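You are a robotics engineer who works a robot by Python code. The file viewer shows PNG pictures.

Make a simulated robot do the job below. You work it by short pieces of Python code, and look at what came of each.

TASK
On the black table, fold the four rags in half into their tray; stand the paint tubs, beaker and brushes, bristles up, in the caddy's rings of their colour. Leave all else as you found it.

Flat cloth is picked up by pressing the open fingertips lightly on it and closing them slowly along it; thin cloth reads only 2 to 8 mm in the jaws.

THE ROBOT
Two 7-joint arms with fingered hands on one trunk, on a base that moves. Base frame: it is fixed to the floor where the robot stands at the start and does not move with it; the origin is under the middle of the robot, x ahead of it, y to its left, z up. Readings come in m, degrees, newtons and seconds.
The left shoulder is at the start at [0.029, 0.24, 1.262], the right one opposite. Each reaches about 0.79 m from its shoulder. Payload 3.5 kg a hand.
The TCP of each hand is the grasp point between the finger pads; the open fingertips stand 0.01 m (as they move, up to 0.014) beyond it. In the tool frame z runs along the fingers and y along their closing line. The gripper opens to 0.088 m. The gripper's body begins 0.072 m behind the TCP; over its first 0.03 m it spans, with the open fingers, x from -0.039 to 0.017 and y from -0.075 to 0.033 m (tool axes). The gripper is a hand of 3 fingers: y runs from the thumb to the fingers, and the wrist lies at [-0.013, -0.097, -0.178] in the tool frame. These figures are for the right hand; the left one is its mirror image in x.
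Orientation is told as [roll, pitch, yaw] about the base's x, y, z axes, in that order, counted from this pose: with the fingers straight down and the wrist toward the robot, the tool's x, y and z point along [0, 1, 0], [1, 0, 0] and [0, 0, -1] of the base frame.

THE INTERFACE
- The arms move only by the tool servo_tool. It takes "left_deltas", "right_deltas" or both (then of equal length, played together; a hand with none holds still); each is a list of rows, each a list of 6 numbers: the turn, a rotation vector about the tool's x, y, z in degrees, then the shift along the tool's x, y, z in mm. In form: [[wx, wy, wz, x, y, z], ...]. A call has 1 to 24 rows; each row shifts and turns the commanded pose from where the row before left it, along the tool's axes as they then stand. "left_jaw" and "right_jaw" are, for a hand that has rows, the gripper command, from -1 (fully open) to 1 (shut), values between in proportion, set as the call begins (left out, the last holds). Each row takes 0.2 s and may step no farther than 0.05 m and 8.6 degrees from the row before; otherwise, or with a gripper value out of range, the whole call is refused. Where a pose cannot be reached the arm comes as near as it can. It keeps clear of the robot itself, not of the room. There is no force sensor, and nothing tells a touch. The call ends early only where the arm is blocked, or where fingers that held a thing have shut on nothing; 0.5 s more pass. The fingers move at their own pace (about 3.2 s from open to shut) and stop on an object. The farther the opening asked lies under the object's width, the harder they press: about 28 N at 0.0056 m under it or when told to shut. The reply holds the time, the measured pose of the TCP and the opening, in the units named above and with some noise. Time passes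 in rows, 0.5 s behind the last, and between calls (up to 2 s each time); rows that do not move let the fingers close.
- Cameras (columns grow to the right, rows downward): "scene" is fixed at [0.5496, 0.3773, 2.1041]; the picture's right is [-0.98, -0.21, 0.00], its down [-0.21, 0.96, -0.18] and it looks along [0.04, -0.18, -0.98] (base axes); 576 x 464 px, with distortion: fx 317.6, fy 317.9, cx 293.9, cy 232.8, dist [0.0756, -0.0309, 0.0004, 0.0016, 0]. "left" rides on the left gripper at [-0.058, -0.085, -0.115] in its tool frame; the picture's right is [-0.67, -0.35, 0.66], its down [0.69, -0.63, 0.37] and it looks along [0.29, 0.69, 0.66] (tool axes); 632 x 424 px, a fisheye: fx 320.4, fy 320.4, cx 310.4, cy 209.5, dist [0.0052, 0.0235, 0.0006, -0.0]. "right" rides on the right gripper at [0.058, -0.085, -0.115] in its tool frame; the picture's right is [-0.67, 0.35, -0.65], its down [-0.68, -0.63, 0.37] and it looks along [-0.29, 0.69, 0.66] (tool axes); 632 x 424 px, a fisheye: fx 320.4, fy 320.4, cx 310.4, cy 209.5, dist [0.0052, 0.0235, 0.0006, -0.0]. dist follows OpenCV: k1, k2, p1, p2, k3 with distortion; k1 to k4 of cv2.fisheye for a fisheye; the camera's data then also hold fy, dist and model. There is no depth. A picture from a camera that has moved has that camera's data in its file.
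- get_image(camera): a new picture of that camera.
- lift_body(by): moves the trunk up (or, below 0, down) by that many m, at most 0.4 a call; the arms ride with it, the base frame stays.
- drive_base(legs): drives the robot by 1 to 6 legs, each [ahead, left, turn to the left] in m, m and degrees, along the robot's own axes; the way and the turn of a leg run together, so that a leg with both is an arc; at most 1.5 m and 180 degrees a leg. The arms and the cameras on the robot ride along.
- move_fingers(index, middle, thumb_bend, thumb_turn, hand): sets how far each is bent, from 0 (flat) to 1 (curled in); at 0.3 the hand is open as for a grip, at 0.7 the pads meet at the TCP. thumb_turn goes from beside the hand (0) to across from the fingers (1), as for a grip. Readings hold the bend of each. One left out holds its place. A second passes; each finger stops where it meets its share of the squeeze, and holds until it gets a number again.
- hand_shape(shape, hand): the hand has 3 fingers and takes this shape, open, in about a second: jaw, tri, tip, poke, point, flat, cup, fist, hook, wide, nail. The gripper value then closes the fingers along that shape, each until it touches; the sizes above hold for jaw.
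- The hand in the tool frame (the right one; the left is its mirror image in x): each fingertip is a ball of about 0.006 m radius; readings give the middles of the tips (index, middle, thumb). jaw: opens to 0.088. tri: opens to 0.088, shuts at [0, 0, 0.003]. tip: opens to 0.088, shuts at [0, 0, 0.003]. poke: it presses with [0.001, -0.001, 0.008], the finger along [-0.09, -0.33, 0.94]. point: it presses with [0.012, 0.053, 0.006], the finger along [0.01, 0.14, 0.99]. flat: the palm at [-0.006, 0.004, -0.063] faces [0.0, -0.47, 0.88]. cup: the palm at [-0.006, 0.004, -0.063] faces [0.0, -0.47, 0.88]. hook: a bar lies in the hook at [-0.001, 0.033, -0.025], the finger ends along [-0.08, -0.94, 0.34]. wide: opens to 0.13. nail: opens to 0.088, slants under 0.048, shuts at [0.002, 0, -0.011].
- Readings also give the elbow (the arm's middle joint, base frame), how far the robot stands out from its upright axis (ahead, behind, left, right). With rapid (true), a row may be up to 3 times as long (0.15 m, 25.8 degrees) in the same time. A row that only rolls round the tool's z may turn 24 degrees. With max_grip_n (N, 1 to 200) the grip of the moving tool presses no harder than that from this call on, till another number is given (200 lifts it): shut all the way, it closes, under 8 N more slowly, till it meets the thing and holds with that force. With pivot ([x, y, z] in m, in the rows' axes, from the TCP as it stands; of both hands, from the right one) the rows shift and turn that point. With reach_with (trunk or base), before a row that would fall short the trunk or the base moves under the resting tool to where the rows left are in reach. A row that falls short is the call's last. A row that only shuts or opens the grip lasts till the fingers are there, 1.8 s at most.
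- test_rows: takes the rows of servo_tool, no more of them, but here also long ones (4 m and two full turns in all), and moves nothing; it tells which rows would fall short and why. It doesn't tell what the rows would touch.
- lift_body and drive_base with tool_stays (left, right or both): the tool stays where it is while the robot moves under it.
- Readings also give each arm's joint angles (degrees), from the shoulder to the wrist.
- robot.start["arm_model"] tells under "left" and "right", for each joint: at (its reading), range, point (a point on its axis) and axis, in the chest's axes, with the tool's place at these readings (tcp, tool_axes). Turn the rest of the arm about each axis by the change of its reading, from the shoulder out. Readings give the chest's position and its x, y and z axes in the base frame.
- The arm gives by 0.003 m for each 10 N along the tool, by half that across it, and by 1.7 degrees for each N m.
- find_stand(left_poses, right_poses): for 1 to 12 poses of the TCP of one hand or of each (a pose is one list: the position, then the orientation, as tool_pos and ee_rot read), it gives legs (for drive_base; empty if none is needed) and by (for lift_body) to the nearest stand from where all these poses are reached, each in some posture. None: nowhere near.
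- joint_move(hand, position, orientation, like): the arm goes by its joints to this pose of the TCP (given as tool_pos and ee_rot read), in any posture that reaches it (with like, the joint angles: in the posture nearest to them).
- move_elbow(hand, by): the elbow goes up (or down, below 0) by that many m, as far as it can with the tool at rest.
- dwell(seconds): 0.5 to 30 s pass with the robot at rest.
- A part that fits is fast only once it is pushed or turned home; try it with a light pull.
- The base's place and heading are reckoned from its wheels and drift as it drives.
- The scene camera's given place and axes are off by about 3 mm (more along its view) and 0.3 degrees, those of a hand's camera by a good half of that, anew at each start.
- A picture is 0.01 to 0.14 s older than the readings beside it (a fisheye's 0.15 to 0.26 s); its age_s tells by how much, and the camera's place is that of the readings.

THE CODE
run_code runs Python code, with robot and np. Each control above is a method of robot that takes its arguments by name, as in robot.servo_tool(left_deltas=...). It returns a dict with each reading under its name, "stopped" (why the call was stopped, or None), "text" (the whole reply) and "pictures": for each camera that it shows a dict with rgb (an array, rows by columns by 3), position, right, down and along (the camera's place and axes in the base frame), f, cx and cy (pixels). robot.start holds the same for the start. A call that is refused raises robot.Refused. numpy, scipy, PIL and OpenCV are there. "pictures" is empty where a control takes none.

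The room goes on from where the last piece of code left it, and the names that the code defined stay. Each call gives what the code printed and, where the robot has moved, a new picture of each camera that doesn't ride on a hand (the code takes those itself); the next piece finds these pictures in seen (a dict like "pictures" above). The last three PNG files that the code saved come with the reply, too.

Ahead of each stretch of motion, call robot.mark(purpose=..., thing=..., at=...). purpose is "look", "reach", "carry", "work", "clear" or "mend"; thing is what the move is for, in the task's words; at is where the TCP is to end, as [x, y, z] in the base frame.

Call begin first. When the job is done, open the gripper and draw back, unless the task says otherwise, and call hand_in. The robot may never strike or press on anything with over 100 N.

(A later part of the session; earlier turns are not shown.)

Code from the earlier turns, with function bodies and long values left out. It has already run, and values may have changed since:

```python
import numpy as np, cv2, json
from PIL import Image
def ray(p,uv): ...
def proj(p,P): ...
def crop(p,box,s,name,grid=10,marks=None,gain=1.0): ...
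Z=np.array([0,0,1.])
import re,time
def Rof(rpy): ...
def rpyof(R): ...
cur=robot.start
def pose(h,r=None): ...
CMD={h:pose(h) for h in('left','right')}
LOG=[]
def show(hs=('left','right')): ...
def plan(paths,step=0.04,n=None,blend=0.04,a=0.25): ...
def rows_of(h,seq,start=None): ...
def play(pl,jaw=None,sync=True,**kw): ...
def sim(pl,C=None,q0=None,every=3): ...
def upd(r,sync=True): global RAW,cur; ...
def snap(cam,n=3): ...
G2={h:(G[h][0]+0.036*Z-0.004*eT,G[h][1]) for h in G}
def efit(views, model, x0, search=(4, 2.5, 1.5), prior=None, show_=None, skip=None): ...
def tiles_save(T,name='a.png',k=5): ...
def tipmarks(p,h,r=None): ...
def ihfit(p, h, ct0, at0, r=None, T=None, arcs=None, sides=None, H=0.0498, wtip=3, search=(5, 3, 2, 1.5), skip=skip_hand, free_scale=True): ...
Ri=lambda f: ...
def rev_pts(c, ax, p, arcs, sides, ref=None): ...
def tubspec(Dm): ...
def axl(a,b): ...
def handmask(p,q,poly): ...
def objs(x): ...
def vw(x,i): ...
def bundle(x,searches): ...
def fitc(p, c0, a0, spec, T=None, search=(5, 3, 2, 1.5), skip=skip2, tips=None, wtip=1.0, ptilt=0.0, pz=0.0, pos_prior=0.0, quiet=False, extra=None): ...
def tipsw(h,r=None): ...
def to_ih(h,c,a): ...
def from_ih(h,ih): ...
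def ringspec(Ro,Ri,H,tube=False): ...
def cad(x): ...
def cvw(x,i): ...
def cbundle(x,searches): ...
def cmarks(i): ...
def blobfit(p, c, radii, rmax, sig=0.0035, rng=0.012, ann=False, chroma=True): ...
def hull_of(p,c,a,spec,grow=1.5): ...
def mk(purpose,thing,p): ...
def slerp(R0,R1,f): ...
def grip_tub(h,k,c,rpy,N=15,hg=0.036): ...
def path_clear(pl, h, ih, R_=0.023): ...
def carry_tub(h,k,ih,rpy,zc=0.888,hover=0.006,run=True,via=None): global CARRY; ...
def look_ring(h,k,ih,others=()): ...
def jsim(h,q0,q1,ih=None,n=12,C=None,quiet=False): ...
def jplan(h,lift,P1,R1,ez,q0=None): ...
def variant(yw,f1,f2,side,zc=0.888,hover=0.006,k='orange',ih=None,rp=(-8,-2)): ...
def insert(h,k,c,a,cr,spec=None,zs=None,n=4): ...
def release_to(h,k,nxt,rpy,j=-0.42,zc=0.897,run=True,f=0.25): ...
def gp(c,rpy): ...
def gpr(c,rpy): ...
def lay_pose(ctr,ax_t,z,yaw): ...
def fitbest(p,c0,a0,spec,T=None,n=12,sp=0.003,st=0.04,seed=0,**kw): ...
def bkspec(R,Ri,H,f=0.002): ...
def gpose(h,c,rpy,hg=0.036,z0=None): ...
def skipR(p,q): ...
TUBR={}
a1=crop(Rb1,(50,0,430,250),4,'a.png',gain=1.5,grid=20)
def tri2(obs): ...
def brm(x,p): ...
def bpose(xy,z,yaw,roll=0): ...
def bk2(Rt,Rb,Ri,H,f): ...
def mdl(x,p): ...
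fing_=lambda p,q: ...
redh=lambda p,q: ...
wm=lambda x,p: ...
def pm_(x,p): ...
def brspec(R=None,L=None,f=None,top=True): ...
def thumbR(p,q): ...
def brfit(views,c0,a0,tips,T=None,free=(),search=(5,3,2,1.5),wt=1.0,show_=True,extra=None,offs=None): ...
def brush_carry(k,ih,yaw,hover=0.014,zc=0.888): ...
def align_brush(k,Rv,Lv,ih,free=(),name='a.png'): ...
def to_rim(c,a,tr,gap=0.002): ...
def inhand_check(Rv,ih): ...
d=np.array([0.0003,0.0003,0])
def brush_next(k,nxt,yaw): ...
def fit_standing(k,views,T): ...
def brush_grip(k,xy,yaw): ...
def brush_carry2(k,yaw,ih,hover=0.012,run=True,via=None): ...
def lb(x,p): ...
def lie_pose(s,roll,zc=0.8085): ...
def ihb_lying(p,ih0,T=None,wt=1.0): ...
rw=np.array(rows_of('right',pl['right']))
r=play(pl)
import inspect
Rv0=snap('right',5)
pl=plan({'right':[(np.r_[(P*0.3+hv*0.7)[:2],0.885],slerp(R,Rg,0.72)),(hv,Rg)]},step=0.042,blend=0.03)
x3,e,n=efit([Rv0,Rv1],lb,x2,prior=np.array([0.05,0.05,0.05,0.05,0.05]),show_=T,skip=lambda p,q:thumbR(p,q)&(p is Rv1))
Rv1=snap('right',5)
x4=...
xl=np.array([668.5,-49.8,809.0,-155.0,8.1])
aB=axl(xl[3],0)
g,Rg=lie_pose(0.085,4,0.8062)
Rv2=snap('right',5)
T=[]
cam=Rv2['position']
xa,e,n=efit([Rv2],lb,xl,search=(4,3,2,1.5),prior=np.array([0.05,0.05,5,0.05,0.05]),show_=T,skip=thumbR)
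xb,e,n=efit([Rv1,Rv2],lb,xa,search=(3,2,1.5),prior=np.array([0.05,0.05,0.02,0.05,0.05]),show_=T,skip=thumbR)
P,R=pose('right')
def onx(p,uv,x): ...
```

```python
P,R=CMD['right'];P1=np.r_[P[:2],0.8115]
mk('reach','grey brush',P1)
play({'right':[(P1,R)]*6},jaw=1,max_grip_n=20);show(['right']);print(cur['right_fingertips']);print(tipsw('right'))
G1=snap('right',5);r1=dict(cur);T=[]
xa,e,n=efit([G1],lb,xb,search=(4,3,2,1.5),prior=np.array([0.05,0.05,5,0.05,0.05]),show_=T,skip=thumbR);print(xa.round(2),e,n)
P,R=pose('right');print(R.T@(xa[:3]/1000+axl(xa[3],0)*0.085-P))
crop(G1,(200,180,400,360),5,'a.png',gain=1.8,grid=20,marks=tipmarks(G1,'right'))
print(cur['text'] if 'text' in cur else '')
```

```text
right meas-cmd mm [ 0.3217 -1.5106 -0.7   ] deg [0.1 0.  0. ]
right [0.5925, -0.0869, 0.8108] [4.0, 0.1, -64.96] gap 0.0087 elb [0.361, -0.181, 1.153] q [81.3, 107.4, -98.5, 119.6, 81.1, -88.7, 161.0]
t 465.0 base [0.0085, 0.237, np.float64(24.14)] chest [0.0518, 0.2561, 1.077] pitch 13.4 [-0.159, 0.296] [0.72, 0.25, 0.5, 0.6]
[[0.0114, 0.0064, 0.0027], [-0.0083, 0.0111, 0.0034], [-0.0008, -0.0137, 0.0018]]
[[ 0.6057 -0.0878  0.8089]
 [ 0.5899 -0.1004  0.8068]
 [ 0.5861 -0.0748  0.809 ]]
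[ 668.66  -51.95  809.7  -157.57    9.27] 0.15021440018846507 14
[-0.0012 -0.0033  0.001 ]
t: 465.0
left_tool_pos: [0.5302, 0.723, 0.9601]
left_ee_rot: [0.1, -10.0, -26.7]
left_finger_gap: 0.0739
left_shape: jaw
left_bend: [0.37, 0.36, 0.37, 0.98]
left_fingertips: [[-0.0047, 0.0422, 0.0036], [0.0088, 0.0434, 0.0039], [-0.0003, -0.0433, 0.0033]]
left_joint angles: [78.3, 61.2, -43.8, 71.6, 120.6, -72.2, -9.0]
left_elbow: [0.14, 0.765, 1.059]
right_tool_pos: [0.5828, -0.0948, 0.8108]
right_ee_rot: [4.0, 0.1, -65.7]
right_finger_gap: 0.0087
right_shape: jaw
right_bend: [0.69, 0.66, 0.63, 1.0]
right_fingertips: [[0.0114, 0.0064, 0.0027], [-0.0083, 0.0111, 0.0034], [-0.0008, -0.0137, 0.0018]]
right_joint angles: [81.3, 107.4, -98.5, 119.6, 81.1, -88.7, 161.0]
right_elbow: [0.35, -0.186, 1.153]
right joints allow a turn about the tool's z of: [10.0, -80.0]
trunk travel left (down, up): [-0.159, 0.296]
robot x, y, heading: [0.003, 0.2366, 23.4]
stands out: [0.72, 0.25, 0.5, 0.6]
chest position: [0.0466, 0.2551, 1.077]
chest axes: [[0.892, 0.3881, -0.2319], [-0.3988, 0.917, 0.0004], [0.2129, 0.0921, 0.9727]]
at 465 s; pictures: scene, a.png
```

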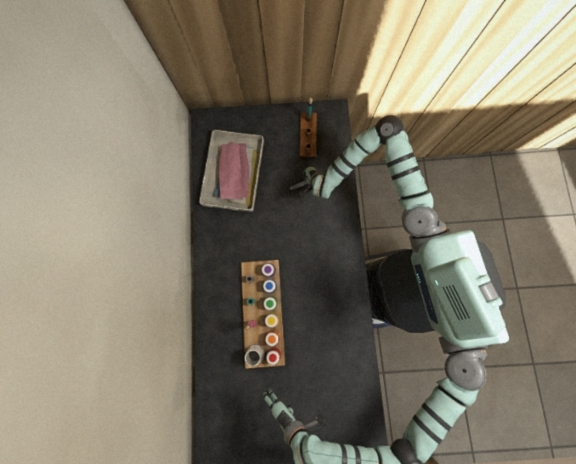

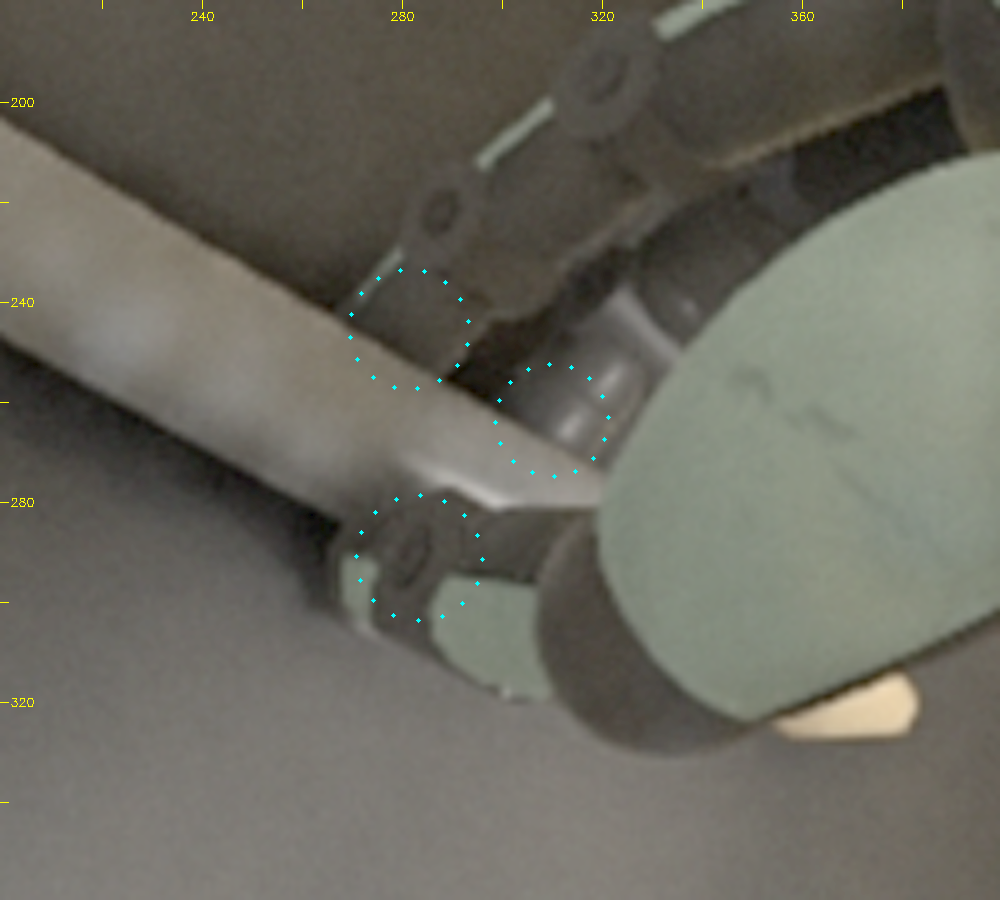

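```python
P,R=pose('right');tp=tipsw('right')
a0=tp[1]-tp[0];a0[2]=0;a0/=np.linalg.norm(a0);cm=((tp[0]+tp[1])/2+tp[2])/2;cm[2]=0.8095
print(np.degrees(np.arctan2(a0[1],a0[0])))
sk=lambda v,q:handmask(v,q,[[262,300],[264,282],[272,276],[290,272],[318,272],[322,255],[400,200],[470,300],[350,330],[300,316]])
spec=([(0.0081,0,0.004,-1,'near',88)],[(0.0081,0.006,0.0081,0.085,24)])
T=[]
for dz in (0,0.004):
    c,a=fitc(G1,cm-a0*0.083+Z*dz,a0,spec,T=T,tips=tp,wtip=0.3,search=(9,6,4,2,1.5),skip=sk)
    ih=to_ih('right',c,a);s=-(ih[0]@ih[1]);print('in hand: mid',((ih[0]+s*ih[1])*1000).round(1),'axis',ih[1].round(3),'s',round(s,4))
tiles_save(T,'b.png')
crop(G1,(60,100,400,360),3,'a.png',gain=1.8,grid=20,marks=tipmarks(G1,'right'))
```

```text
-141.48745026133025
base [657.6 -30.  811.8] axis [-0.778 -0.626 -0.052] e 0.13 64 ('radial', array([12.6, 12.4, 10. ]), 'along', array([76.8, 97. , 83.8]))
in hand: mid [-0.9 -3.5  3.4] axis [-0.971  0.238 -0.016] s 0.0864
base [657.1 -29.4 813.1] axis [-0.768 -0.636 -0.077] e 0.18 66 ('radial', array([12.3, 11.8, 10.7]), 'along', array([77. , 97.2, 83.7]))
in hand: mid [-0.7 -3.   4.4] axis [-0.968  0.252  0.009] s 0.0863
at 465 s; pictures: b.png, a.png
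```

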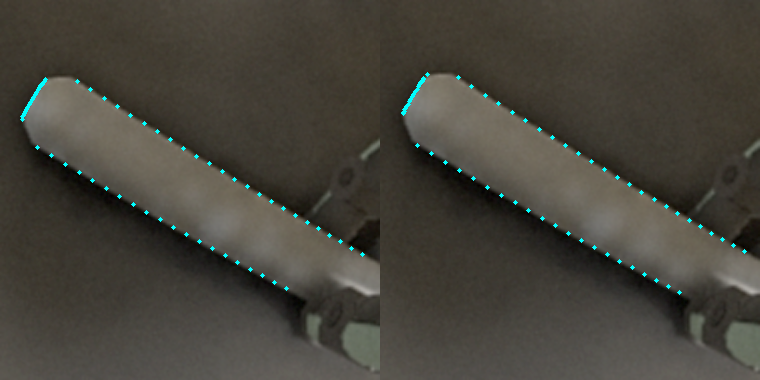

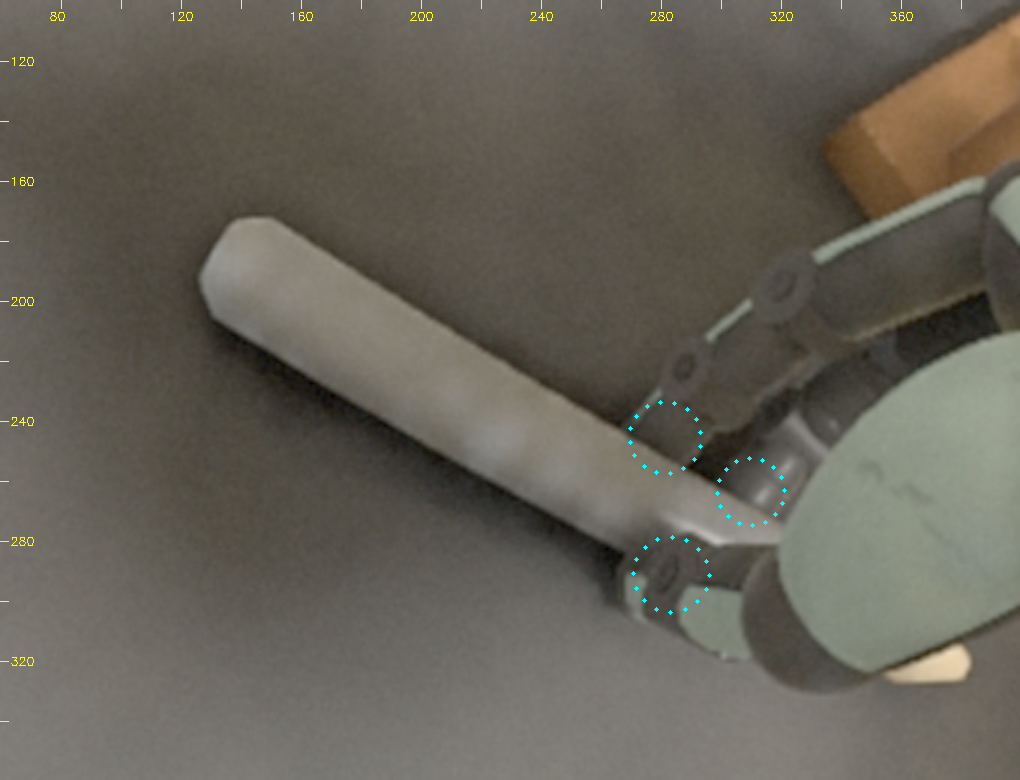

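```python
r=robot.get_image(camera='right');print(r['t'],r['right_fingertips'],r['right_finger_gap'],r['right_bend'])
G2=snap('right',5)
c1,a1=fitc(G1,cm-a0*0.083,a0,spec,tips=tp,wtip=0.3,search=(9,6,4,2,1.5),skip=sk)
c2,a2=fitc(G2,c1,a1,spec,tips=tp,wtip=0.3,search=(4,2,1.5),skip=sk)
d=np.abs(G2['rgb'].astype(float)-G1['rgb']).mean(2);print(d[150:320,120:330].mean(),d[150:320,120:330].max())
import types,re
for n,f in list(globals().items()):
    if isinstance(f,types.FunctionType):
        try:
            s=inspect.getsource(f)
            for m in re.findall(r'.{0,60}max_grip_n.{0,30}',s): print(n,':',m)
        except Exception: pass
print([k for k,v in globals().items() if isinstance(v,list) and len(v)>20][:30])
```

```text
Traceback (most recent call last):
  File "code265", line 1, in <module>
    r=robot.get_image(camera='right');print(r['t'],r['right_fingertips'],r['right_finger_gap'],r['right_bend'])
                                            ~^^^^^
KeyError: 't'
at 465 s; pictures: none, as the robot has not moved
```

```python
G2=snap('right',5)
c1,a1=fitc(G1,cm-a0*0.083,a0,spec,tips=tp,wtip=0.3,search=(9,6,4,2,1.5),skip=sk)
c2,a2=fitc(G2,c1,a1,spec,tips=tp,wtip=0.3,search=(4,2,1.5),skip=sk)
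d=np.abs(G2['rgb'].astype(float)-G1['rgb']).mean(2);print(d[150:320,120:330].mean(),d[150:320,120:330].max())
import types,re
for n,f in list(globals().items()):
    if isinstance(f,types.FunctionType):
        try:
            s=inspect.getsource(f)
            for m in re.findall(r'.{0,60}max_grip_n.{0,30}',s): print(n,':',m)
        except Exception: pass
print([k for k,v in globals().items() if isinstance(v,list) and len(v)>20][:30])
import linecache
ks=sorted([k for k in linecache.cache if k.startswith('code')],key=lambda s:int(s[4:]));print(len(ks),ks[-3:])
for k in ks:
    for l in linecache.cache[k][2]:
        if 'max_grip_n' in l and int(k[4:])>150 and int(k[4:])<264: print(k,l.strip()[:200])
```

```text
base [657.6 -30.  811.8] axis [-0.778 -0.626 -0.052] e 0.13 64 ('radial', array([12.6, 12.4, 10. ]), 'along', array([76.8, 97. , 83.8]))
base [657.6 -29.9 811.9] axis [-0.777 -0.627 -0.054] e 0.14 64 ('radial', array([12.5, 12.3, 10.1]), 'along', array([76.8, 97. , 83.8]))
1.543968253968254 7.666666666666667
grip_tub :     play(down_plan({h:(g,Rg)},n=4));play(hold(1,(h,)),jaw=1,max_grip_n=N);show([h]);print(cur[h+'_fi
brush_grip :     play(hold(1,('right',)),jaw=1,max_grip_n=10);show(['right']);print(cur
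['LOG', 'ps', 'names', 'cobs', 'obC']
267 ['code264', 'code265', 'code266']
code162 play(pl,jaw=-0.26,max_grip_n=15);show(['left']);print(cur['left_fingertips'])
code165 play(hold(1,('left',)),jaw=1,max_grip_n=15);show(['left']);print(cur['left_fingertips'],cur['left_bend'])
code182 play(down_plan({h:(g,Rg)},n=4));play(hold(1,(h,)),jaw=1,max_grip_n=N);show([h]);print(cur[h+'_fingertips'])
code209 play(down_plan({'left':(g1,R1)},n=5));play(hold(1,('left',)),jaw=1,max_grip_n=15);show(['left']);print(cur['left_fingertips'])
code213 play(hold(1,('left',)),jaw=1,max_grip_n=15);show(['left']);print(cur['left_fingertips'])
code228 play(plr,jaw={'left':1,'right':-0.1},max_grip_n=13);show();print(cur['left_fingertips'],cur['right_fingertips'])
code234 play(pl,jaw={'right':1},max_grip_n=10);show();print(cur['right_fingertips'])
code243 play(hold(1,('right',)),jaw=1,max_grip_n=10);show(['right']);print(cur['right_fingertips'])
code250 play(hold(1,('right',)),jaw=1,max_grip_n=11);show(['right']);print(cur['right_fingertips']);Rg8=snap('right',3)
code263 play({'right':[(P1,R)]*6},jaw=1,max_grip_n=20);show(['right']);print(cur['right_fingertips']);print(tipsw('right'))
at 465 s; pictures: none, as the robot has not moved
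```

```python
print(len(LOG),type(LOG[-1]))
try:
    for r in LOG[-34:]:
        print(r['t'],np.round(r['right_tool_pos'],3),np.round(r['right_ee_rot']),'gap',r['right_finger_gap'],(np.array(r['right_fingertips'])*1000).round(1).tolist(),r.get('stopped'))
except Exception as e: print(e,str(LOG[-1])[:600])
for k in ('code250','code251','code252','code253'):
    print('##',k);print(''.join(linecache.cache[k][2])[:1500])
```

```text
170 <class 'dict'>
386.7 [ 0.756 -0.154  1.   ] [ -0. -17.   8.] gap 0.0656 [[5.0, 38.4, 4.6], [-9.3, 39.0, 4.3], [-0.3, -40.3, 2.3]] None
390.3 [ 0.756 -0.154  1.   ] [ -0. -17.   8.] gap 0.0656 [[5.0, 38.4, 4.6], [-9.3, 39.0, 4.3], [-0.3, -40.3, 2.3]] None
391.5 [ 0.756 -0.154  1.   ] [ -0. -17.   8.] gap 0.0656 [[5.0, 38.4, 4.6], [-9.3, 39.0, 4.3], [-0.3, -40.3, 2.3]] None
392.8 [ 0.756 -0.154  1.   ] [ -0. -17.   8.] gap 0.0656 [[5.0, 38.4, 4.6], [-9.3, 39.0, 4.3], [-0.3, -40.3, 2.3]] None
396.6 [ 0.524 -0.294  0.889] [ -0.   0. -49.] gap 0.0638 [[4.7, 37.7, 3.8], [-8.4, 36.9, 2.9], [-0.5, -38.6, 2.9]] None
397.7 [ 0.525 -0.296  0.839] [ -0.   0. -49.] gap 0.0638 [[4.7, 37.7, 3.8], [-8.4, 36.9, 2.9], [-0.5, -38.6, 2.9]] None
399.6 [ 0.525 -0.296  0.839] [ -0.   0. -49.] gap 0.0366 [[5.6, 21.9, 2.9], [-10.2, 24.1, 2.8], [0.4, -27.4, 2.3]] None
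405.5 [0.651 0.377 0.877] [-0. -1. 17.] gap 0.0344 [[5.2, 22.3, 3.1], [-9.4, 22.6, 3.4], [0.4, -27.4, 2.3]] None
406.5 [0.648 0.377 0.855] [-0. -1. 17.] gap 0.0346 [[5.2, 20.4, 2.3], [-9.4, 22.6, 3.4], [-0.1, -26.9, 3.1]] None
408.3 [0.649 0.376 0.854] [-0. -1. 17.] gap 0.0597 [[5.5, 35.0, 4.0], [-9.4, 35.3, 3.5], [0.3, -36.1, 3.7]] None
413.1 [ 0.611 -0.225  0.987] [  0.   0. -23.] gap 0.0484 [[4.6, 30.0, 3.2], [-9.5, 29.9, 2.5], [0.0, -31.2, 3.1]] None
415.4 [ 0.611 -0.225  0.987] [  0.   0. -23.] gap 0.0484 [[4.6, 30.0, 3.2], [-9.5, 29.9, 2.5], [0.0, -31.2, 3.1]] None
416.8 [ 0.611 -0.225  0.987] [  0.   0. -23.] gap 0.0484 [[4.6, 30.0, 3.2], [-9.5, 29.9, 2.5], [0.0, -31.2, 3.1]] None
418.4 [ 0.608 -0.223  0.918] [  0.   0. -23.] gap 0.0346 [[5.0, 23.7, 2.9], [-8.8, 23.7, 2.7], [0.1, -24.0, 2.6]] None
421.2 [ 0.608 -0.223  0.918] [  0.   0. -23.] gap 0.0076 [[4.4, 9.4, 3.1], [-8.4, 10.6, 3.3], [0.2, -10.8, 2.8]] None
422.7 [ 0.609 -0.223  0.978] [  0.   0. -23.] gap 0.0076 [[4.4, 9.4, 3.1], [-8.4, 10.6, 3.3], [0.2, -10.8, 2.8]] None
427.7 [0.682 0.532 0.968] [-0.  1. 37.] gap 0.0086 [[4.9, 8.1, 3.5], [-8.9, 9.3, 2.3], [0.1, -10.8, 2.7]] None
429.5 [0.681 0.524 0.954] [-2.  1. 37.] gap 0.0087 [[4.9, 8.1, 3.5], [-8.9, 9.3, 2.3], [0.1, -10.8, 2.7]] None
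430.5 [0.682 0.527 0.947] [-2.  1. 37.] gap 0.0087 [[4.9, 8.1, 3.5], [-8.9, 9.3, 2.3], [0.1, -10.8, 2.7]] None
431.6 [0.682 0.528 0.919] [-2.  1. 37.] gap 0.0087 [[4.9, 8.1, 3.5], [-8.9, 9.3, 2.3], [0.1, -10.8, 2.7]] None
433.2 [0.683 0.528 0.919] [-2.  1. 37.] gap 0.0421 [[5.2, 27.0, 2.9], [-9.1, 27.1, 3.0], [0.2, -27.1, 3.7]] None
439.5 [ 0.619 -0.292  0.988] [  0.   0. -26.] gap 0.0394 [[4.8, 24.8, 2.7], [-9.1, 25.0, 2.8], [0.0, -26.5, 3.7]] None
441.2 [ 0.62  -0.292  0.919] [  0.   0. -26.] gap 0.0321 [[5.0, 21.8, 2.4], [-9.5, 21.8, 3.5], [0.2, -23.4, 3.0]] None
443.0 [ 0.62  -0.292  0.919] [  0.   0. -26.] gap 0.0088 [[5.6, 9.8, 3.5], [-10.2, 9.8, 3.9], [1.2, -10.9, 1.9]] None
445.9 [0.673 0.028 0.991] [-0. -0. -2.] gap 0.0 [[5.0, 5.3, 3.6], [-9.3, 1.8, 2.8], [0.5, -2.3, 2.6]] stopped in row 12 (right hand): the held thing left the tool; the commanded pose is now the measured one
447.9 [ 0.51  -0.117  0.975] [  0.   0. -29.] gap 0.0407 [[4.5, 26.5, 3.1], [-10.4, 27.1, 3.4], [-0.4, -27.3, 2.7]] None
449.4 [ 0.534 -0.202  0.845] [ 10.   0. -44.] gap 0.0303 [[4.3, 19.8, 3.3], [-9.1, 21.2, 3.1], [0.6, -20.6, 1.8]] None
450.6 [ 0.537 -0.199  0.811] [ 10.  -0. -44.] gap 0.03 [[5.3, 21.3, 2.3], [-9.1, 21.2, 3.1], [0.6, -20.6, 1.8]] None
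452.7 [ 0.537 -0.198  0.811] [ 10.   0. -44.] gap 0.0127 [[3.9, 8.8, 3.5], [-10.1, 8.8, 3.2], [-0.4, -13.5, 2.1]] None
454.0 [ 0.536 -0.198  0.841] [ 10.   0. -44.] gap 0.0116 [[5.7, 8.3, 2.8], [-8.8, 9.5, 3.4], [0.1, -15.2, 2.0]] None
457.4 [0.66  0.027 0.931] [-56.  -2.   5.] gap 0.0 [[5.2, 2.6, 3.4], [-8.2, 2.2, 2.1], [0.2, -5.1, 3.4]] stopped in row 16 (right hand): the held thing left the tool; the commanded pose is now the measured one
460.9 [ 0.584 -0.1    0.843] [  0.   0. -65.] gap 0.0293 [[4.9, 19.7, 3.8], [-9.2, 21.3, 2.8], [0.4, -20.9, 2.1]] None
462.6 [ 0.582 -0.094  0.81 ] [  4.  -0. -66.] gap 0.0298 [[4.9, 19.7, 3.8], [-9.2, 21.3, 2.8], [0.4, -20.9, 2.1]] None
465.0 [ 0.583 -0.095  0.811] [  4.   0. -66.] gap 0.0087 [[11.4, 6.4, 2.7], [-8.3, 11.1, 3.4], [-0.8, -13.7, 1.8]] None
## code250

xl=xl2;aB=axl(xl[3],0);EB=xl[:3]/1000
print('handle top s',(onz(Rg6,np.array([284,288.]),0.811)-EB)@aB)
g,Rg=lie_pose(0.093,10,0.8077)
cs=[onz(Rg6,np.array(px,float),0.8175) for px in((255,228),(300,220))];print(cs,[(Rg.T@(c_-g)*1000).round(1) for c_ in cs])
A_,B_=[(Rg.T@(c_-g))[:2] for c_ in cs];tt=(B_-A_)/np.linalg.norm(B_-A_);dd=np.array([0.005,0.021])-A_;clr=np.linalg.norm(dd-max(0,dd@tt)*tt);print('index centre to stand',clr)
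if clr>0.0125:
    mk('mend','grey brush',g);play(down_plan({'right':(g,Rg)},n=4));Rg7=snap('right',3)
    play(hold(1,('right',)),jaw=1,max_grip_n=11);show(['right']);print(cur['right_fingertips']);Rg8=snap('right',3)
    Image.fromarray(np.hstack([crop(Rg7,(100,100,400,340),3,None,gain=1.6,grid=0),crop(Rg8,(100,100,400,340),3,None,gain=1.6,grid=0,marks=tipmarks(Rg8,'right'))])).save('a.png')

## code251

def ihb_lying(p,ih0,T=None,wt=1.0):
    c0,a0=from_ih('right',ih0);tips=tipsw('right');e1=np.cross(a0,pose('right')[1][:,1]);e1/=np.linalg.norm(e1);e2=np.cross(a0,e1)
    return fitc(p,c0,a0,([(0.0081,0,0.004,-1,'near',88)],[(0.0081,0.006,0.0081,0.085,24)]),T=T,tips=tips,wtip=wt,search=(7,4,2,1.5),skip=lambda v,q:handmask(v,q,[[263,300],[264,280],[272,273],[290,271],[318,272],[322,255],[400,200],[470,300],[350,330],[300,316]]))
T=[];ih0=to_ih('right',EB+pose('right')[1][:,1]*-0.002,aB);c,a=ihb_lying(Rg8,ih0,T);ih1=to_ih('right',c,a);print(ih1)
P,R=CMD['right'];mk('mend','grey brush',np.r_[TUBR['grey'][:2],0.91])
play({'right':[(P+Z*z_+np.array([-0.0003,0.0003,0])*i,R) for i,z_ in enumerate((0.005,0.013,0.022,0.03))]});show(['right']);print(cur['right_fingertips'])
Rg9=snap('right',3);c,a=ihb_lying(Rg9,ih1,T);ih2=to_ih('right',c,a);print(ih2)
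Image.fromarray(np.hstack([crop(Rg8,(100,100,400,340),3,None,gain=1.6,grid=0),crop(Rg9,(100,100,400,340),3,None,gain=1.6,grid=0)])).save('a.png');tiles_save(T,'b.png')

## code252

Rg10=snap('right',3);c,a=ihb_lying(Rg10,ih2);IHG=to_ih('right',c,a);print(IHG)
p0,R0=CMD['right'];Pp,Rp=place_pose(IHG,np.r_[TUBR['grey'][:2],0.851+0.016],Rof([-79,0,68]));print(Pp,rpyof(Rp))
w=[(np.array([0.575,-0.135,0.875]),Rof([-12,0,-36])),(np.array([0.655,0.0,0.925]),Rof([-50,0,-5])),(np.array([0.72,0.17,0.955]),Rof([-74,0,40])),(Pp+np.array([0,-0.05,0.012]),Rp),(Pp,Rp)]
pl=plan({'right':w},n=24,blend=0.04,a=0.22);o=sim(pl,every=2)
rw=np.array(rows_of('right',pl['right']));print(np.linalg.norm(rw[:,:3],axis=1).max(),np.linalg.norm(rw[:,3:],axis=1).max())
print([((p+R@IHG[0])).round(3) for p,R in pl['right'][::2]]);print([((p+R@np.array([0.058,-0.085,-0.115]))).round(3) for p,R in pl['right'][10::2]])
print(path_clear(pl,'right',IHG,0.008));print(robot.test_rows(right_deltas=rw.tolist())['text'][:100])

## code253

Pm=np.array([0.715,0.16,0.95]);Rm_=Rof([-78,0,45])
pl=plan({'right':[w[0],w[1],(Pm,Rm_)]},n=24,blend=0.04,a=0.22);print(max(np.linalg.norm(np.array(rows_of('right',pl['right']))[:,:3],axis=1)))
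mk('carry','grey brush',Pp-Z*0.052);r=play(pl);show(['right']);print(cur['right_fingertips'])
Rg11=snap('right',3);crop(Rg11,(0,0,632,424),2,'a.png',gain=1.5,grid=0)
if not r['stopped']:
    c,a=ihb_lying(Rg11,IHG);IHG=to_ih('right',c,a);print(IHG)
at 465 s; pictures: none, as the robot has not moved
```

```python
def ihfit(p,ih,T=None,search=(9,6,4,2,1.5),wt=0.3):
    c,a=from_ih('right',ih);tp=tipsw('right')
    c,a=fitc(p,c,a,spec,T=T,tips=tp,wtip=wt,search=search,skip=sk,quiet=False)
    ih=to_ih('right',c,a);s=-(ih[0]@ih[1]);print('  t',cur['t'],'gap',cur['right_finger_gap'],'mid',((ih[0]+s*ih[1])*1000).round(2),'axis',ih[1].round(3),'s',round(s,4),'tips',(np.array(cur['right_fingertips'])*1000).round(1).tolist());return ih
IHG=to_ih('right',c2,a2);P,R=CMD['right'];T=[]
mk('mend','grey brush',np.r_[TUBR['grey'][:2],0.90])
play({'right':[(P,R)]*2},jaw=1,max_grip_n=5);G3=snap('right',5);IH3=ihfit(G3,IHG,T)
print(cur['right_bend'])
tiles_save(T,'b.png')
crop(G3,(60,100,400,360),3,'a.png',gain=1.8,grid=20,marks=tipmarks(G3,'right'))
```

```text
right meas-cmd mm [ 0.3217 -1.4106 -0.6   ] deg [0.1 0.  0.1]
base [666.7 -38.3 788.2] axis [-0.819 -0.517  0.251] e 0.15 20 ('radial', array([12.6, 12.4, 12.5]), 'along', array([ 86.7, 100.6,  86.9]))
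  t 465.9 gap 0.011 mid [-0.09 -1.43 -0.27] axis [-0.941  0.119 -0.318] s 0.0915 tips [[4.8, 10.1, 4.8], [-9.3, 10.5, 2.8], [2.4, -14.3, 2.1]]
[0.66, 0.67, 0.63, 1.0]
at 466 s; pictures: scene, b.png, a.png
```

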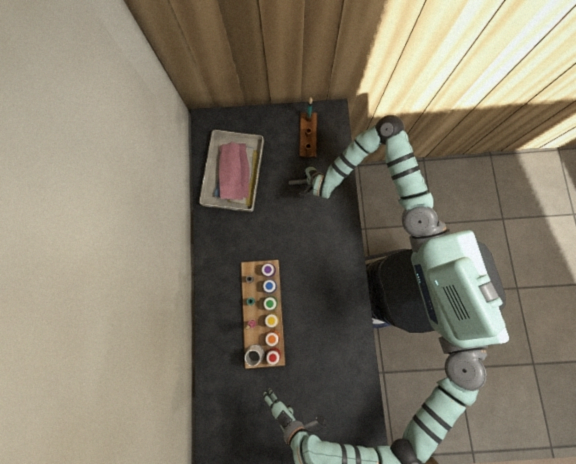

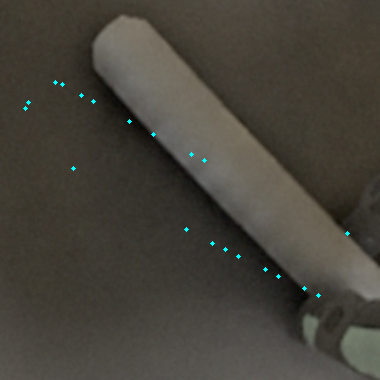

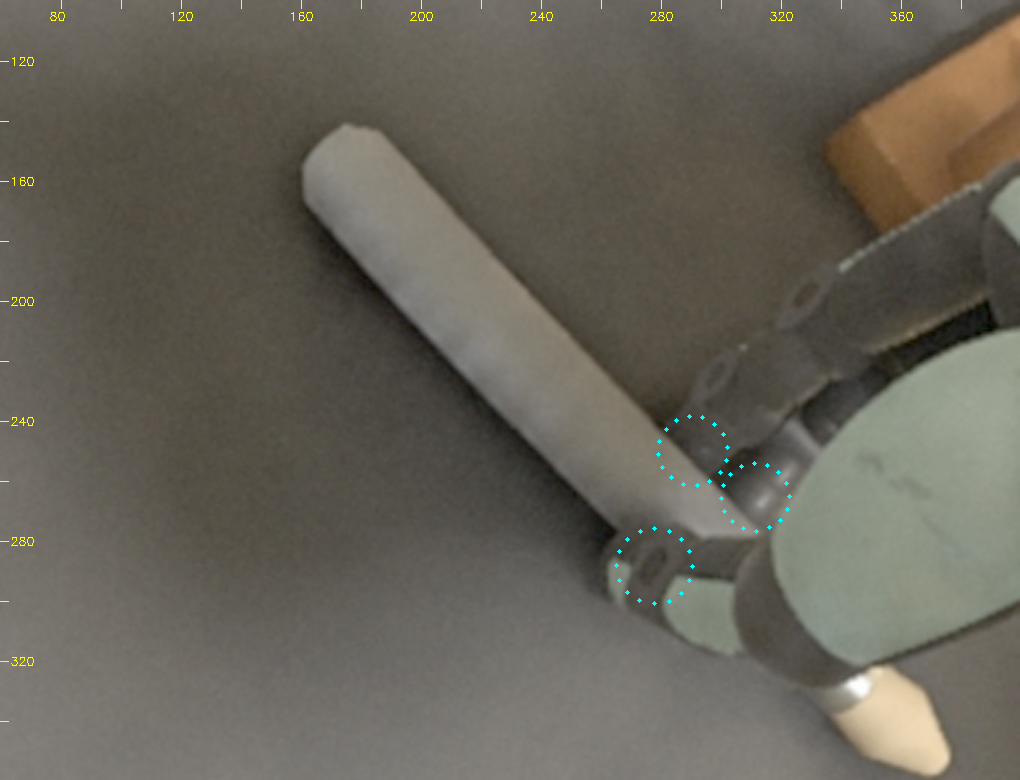

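```python
T=[]
ax=np.array([-1,-0.05,-0.07]);ax/=np.linalg.norm(ax)
IH3=ihfit(G3,(np.array([0,-0.002,0.002])-ax*0.086,ax),T)
c,a=from_ih('right',IH3)
xa,e,n=efit([G3],lb,np.r_[c[:2]*1000,809.7,np.degrees(np.arctan2(a[1],a[0])),8.1],search=(9,6,4,3,2,1.5),prior=np.array([0.05,0.05,5,0.05,0.05]),show_=T,skip=sk);print(xa.round(2),e,n)
P,R=pose('right');ih=to_ih('right',xa[:3]/1000,axl(xa[3],0));s=-(ih[0]@ih[1]);print(((ih[0]+s*ih[1])*1000).round(2),ih[1].round(3),s)
tp=tipsw('right');d=tp-xa[:3]/1000;aa=axl(xa[3],0);print(np.linalg.norm(d-np.outer(d@aa,aa),axis=1)*1000,tp)
tiles_save(T,'b.png')
Image.fromarray(np.hstack([crop(g_,(245,200,345,320),5,None,gain=2.0,grid=0) for g_ in (Rv2,G1,G3)])).save('a.png')
```

```text
base [669.8 -53.1 811.5] axis [-0.929 -0.366 -0.06 ] e 0.15 63 ('radial', array([12.7, 14.1, 11.7]), 'along', array([78.7, 92.7, 82.6]))
  t 465.9 gap 0.011 mid [ 0.14 -2.96  4.42] axis [-0.998 -0.063 -0.01 ] s 0.0841 tips [[4.8, 10.1, 4.8], [-9.3, 10.5, 2.8], [2.4, -14.3, 2.1]]
[ 670.53  -54.38  809.7  -161.06    8.07] 0.1376159642546374 55
[ 0.49 -5.31  1.25] [-0.992 -0.108 -0.069] 0.08432736626472438
[15.1839 16.9138  9.1732] [[ 0.6014 -0.0938  0.8064]
 [ 0.5887 -0.1002  0.8074]
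 [ 0.5887 -0.0728  0.809 ]]
at 466 s; pictures: b.png, a.png
```

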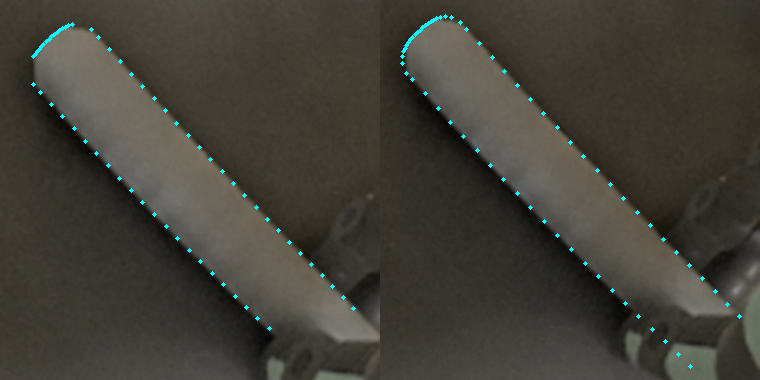

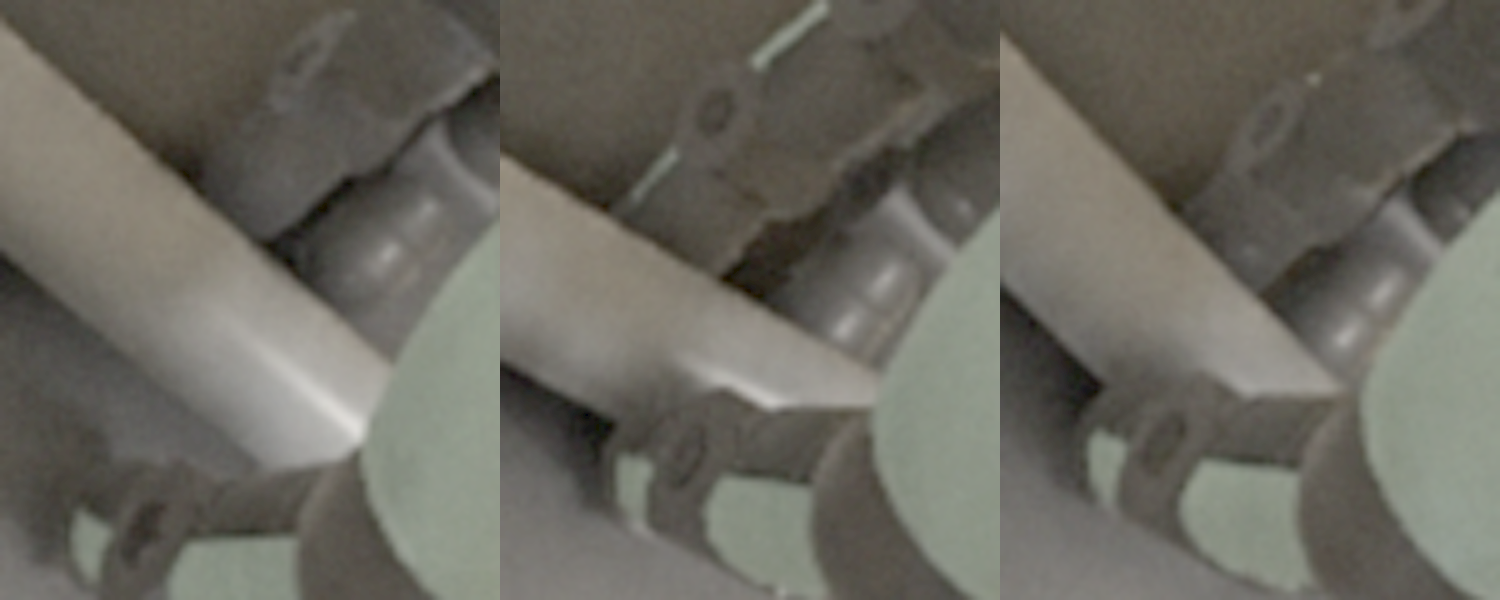

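```python
P,R=CMD['right'];T=[]
mk('carry','grey brush',np.r_[TUBR['grey'][:2],0.90])
play({'right':[(P+Z*z_,R) for z_ in (0.0012,0.003,0.0055,0.008,0.0102,0.012)]});G4=snap('right',5);IH4=ihfit(G4,IH3,T);print(cur['right_bend'])
Image.fromarray(np.hstack([crop(g_,(130,110,400,370),3,None,gain=1.8,grid=0) for g_ in (G3,G4)])).save('a.png');tiles_save(T,'b.png')
```

```text
right meas-cmd mm [ 0.3217 -1.6106 -1.    ] deg [0.1 0.  0.1]
base [669.1 -51.8 819.9] axis [-0.925 -0.379 -0.018] e 0.18 64 ('radial', array([13.4, 14.5, 11.3]), 'along', array([78.6, 92.8, 82.9]))
  t 467.4 gap 0.0096 mid [-0.04 -3.52  4.11] axis [-0.997 -0.05  -0.052] s 0.0842 tips [[4.8, 10.1, 4.8], [-9.3, 10.5, 2.8], [1.8, -14.7, 3.2]]
[0.65, 0.66, 0.64, 1.0]
at 467 s; pictures: scene, a.png, b.png
```

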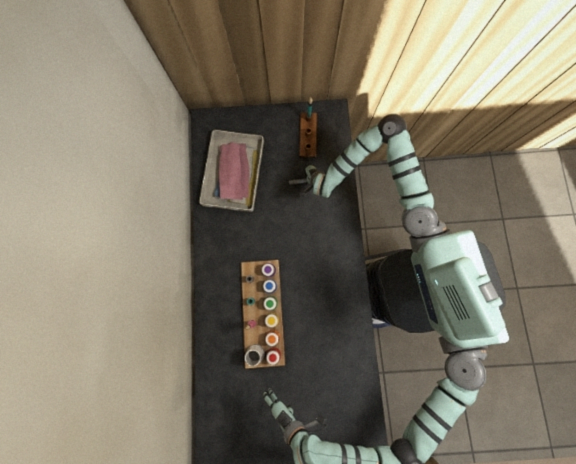

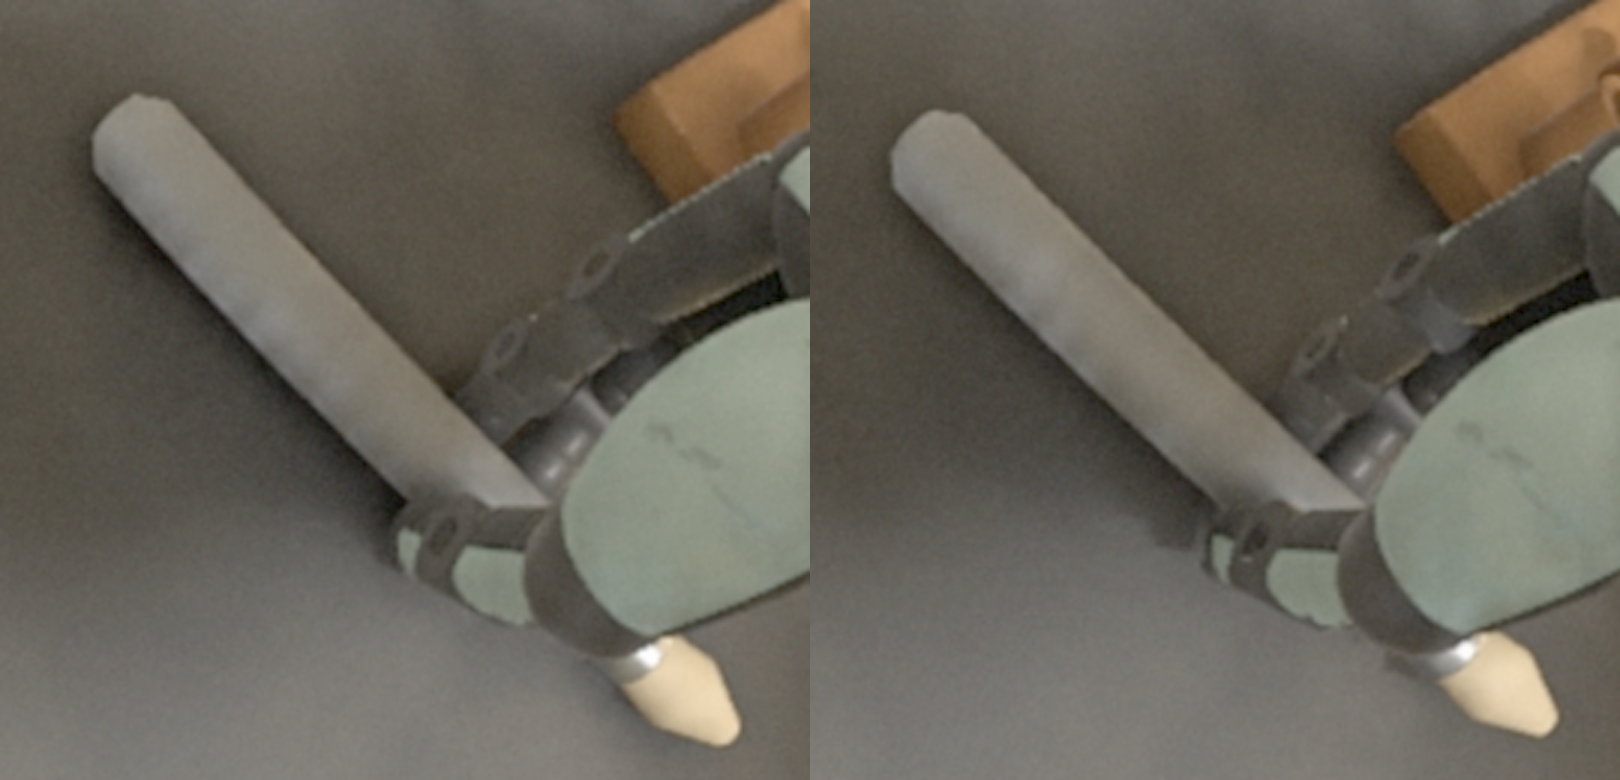

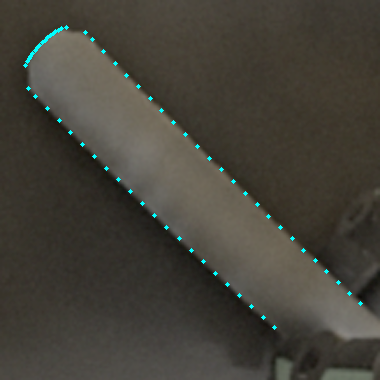

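```python
r=robot.dwell(seconds=3);upd(r,sync=False);T=[]
G5=snap('right',5);IH5=ihfit(G5,IH4,T,search=(5,3,2,1.5));print(cur['right_bend'])
ims=[crop(g_,(130,110,400,370),3,None,gain=1.8,grid=0) for g_ in (G4,G5)]
Image.fromarray(np.hstack([ims[1],np.clip(128+3*(ims[1].astype(int)-ims[0]),0,255).astype(np.uint8)])).save('a.png')
```

```text
base [665.6 -45.8 822.4] axis [-0.89  -0.454 -0.047] e 0.13 65 ('radial', array([13.7, 14.1, 11.4]), 'along', array([79.2, 93.1, 84.1]))
  t 470.4 gap 0.0092 mid [-0.21 -3.44  3.96] axis [-0.999  0.035 -0.023] s 0.0838 tips [[4.8, 10.1, 4.8], [-9.0, 11.0, 4.2], [-0.9, -14.8, 3.2]]
[0.65, 0.65, 0.64, 1.0]
at 470 s; pictures: scene, a.png
```

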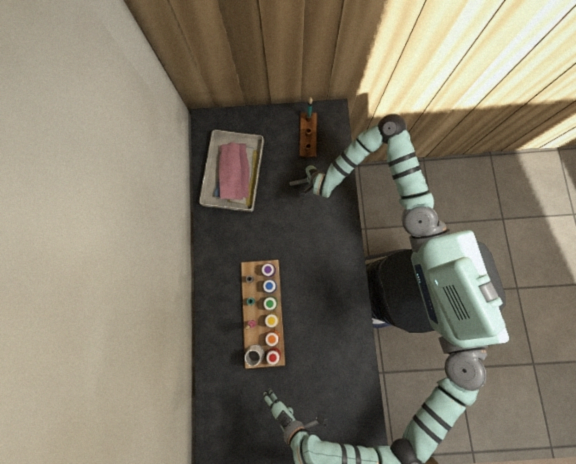

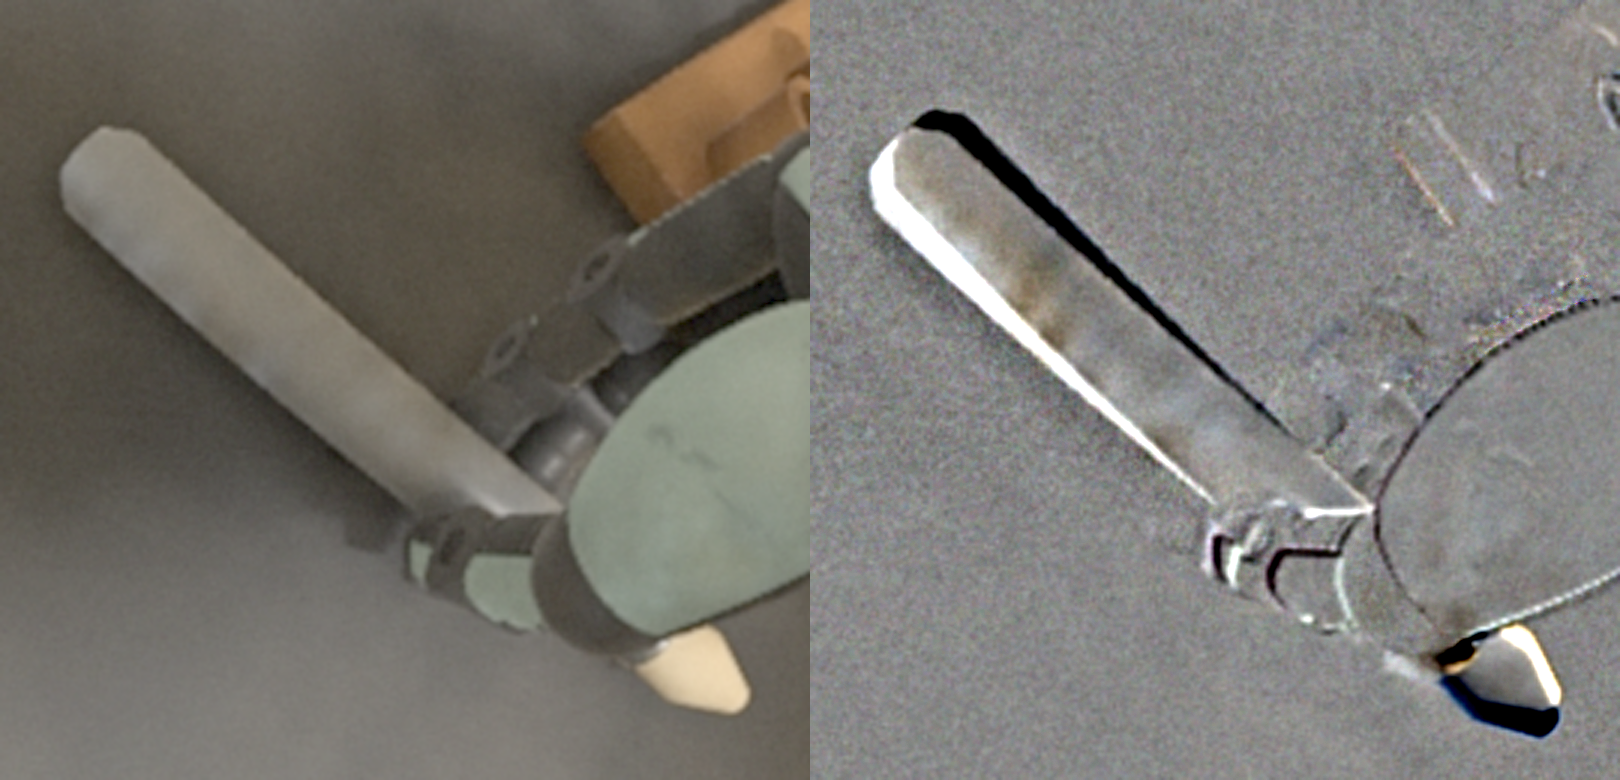

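```python
IHG=IH5;P,R=CMD['right']
w=[(np.array([0.625,-0.02,0.868]),Rof([-21,0,-40])),(np.array([0.675,0.085,0.915]),Rof([-56,0,2])),(np.array([0.712,0.19,0.95]),Rof([-80,0,44]))]
pl=plan({'right':w},n=22,blend=0.05,a=0.2);o=sim(pl,every=3)
rw=np.array(rows_of('right',pl['right']));print(np.linalg.norm(rw[:,:3],axis=1).max(),np.linalg.norm(rw[:,3:],axis=1).max())
ends=np.array([p+R_@IHG[0] for p,R_ in pl['right']]);print(ends[::2].round(3))
print(robot.test_rows(right_deltas=rw.tolist())['text'][:200])
if ends[:,2].min()>0.815 and np.linalg.norm(rw[:,:3],axis=1).max()<8.5:
    mk('carry','grey brush',np.r_[TUBR['grey'][:2],0.90]);r=play(pl);show(['right'])
    G6=snap('right',5);T=[]
    if not r['stopped']: IH6=ihfit(G6,IH5,T)
    crop(G6,(0,0,632,424),2,'a.png',gain=1.4,grid=20)
    if T: tiles_save(T,'b.png')
```

```text
Traceback (most recent call last):
  File "code272", line 3, in <module>
    pl=plan({'right':w},n=22,blend=0.05,a=0.2);o=sim(pl,every=3)
                                                 ~~~^^^^^^^^^^^^
  File "code8", line 78, in sim
    if every and (i%every==0 or i==len(seq)-1): print(h,i,'tcp',p.round(3),'elb',pts[3].round(3),'v',round(uv(pts[3])[1],3),'q',q.round(0),'err %.4f'%e)
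                                                                                                           ~~^^^^^^^^
TypeError: 'tuple' object is not callable
at 470 s; pictures: none, as the robot has not moved
```

```python
uv=lambda p:np.array([0.957*p[0]+0.29*p[1],-0.29*p[0]+0.957*p[1]])
defs=set()
for k_ in sorted([k for k in linecache.cache if k.startswith('code')],key=lambda s:int(s[4:])):
    defs|=set(re.findall(r'^def (\w+)',''.join(linecache.cache[k_][2]),re.M))
print('not callable:',[n_ for n_ in defs if not callable(globals().get(n_))])
o=sim(pl,every=3)
rw=np.array(rows_of('right',pl['right']));print(np.linalg.norm(rw[:,:3],axis=1).max(),np.linalg.norm(rw[:,3:],axis=1).max())
ends=np.array([p+R_@IHG[0] for p,R_ in pl['right']]);print(ends[::2].round(3))
tr_=robot.test_rows(right_deltas=rw.tolist())['text'];print(tr_[:200])
```

```text
not callable: []
right 0 tcp [ 0.594 -0.082  0.826] elb [ 0.362 -0.178  1.156] v -0.276 q [ 83. 108. -97. 120.  84. -92. 159.] err 0.0001
right 3 tcp [ 0.609 -0.053  0.846] elb [ 0.391 -0.16   1.149] v -0.266 q [  87.  101.  -95.  116.   93. -103.  147.] err 0.0000
right 6 tcp [ 0.629 -0.012  0.872] elb [ 0.43  -0.123  1.142] v -0.242 q [  92.   91.  -93.  110.  101. -118.  135.] err 0.0000
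right 9 tcp [0.649 0.031 0.891] elb [ 0.462 -0.08   1.136] v -0.21 q [  96.   81.  -95.  108.  101. -129.  127.] err 0.0000
right 12 tcp [0.669 0.073 0.91 ] elb [ 0.482 -0.041  1.129] v -0.179 q [  97.   73.  -95.  105.   96. -135.  113.] err 0.0000
right 15 tcp [0.687 0.12  0.927] elb [ 0.491 -0.02   1.12 ] v -0.161 q [  97.   68.  -94.  108.   81. -134.   99.] err 0.0000
right 18 tcp [0.704 0.167 0.942] elb [ 0.494 -0.01   1.118] v -0.153 q [  97.   66.  -97.  111.   60. -124.   81.] err 0.0000
right 21 tcp [0.712 0.19  0.95 ] elb [ 0.494 -0.007  1.124] v -0.15 q [  99.   66. -101.  112.   49. -115.   72.] err 0.0002
7.298836208602026 17.749226518358483
[[ 0.666 -0.039  0.824]
 [ 0.669 -0.016  0.826]
 [ 0.67   0.019  0.829]
 [ 0.669  0.051  0.832]
 [ 0.668  0.079  0.834]
 [ 0.667  0.101  0.836]
 [ 0.667  0.12   0.84 ]
 [ 0.671  0.139  0.846]
 [ 0.68   0.159  0.852]
 [ 0.691  0.178  0.86 ]
 [ 0.699  0.189  0.865]]
every row is in reach
right fingertips at the last pose, as now bent (base frame): [[0.716, 0.184, 0.944], [0.718, 0.183, 0.958], [0.698, 0.167, 0.95]]
at 470 s; pictures: scene
```

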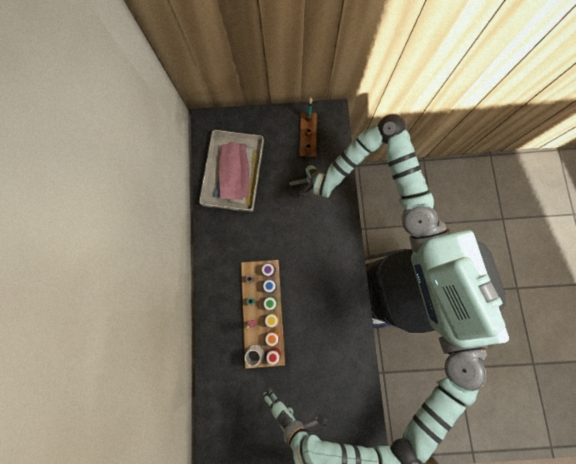

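```python
mk('carry','grey brush',np.r_[TUBR['grey'][:2],0.90]);r=play(pl);show(['right'])
G6=snap('right',5);T=[]
if not r['stopped']: IH6=ihfit(G6,IH5,T)
crop(G6,(0,0,632,424),2,'a.png',gain=1.4,grid=20)
if T: tiles_save(T,'b.png')
```

```text
right meas-cmd mm [ 0.7 -0.1 -0.2] deg [-0.  -0.1  0. ]
right [0.7127, 0.1899, 0.9498] [-80.1, -0.1, 44.04] gap 0.01 elb [0.491, -0.005, 1.133] q [101.9, 65.7, -104.1, 112.4, 49.9, -115.1, 74.2]
t 475.3 base [0.0085, 0.237, np.float64(24.14)] chest [0.0522, 0.257, 1.0772] pitch 13.4 [-0.159, 0.296] [0.72, 0.25, 0.5, 0.49]
base [709.4 190.3 864.5] axis [ 0.096 -0.084  0.992] e 0.16 61 ('radial', array([12.6, 12.6, 13.6]), 'along', array([78.7, 93.8, 84.5]))
  t 475.3 gap 0.01 mid [-0.39 -1.21  8.25] axis [-0.999  0.012 -0.045] s 0.0849 tips [[6.1, 10.7, 4.6], [-9.0, 11.0, 4.2], [0.1, -13.9, 3.3]]
at 475 s; pictures: scene, a.png, b.png
```

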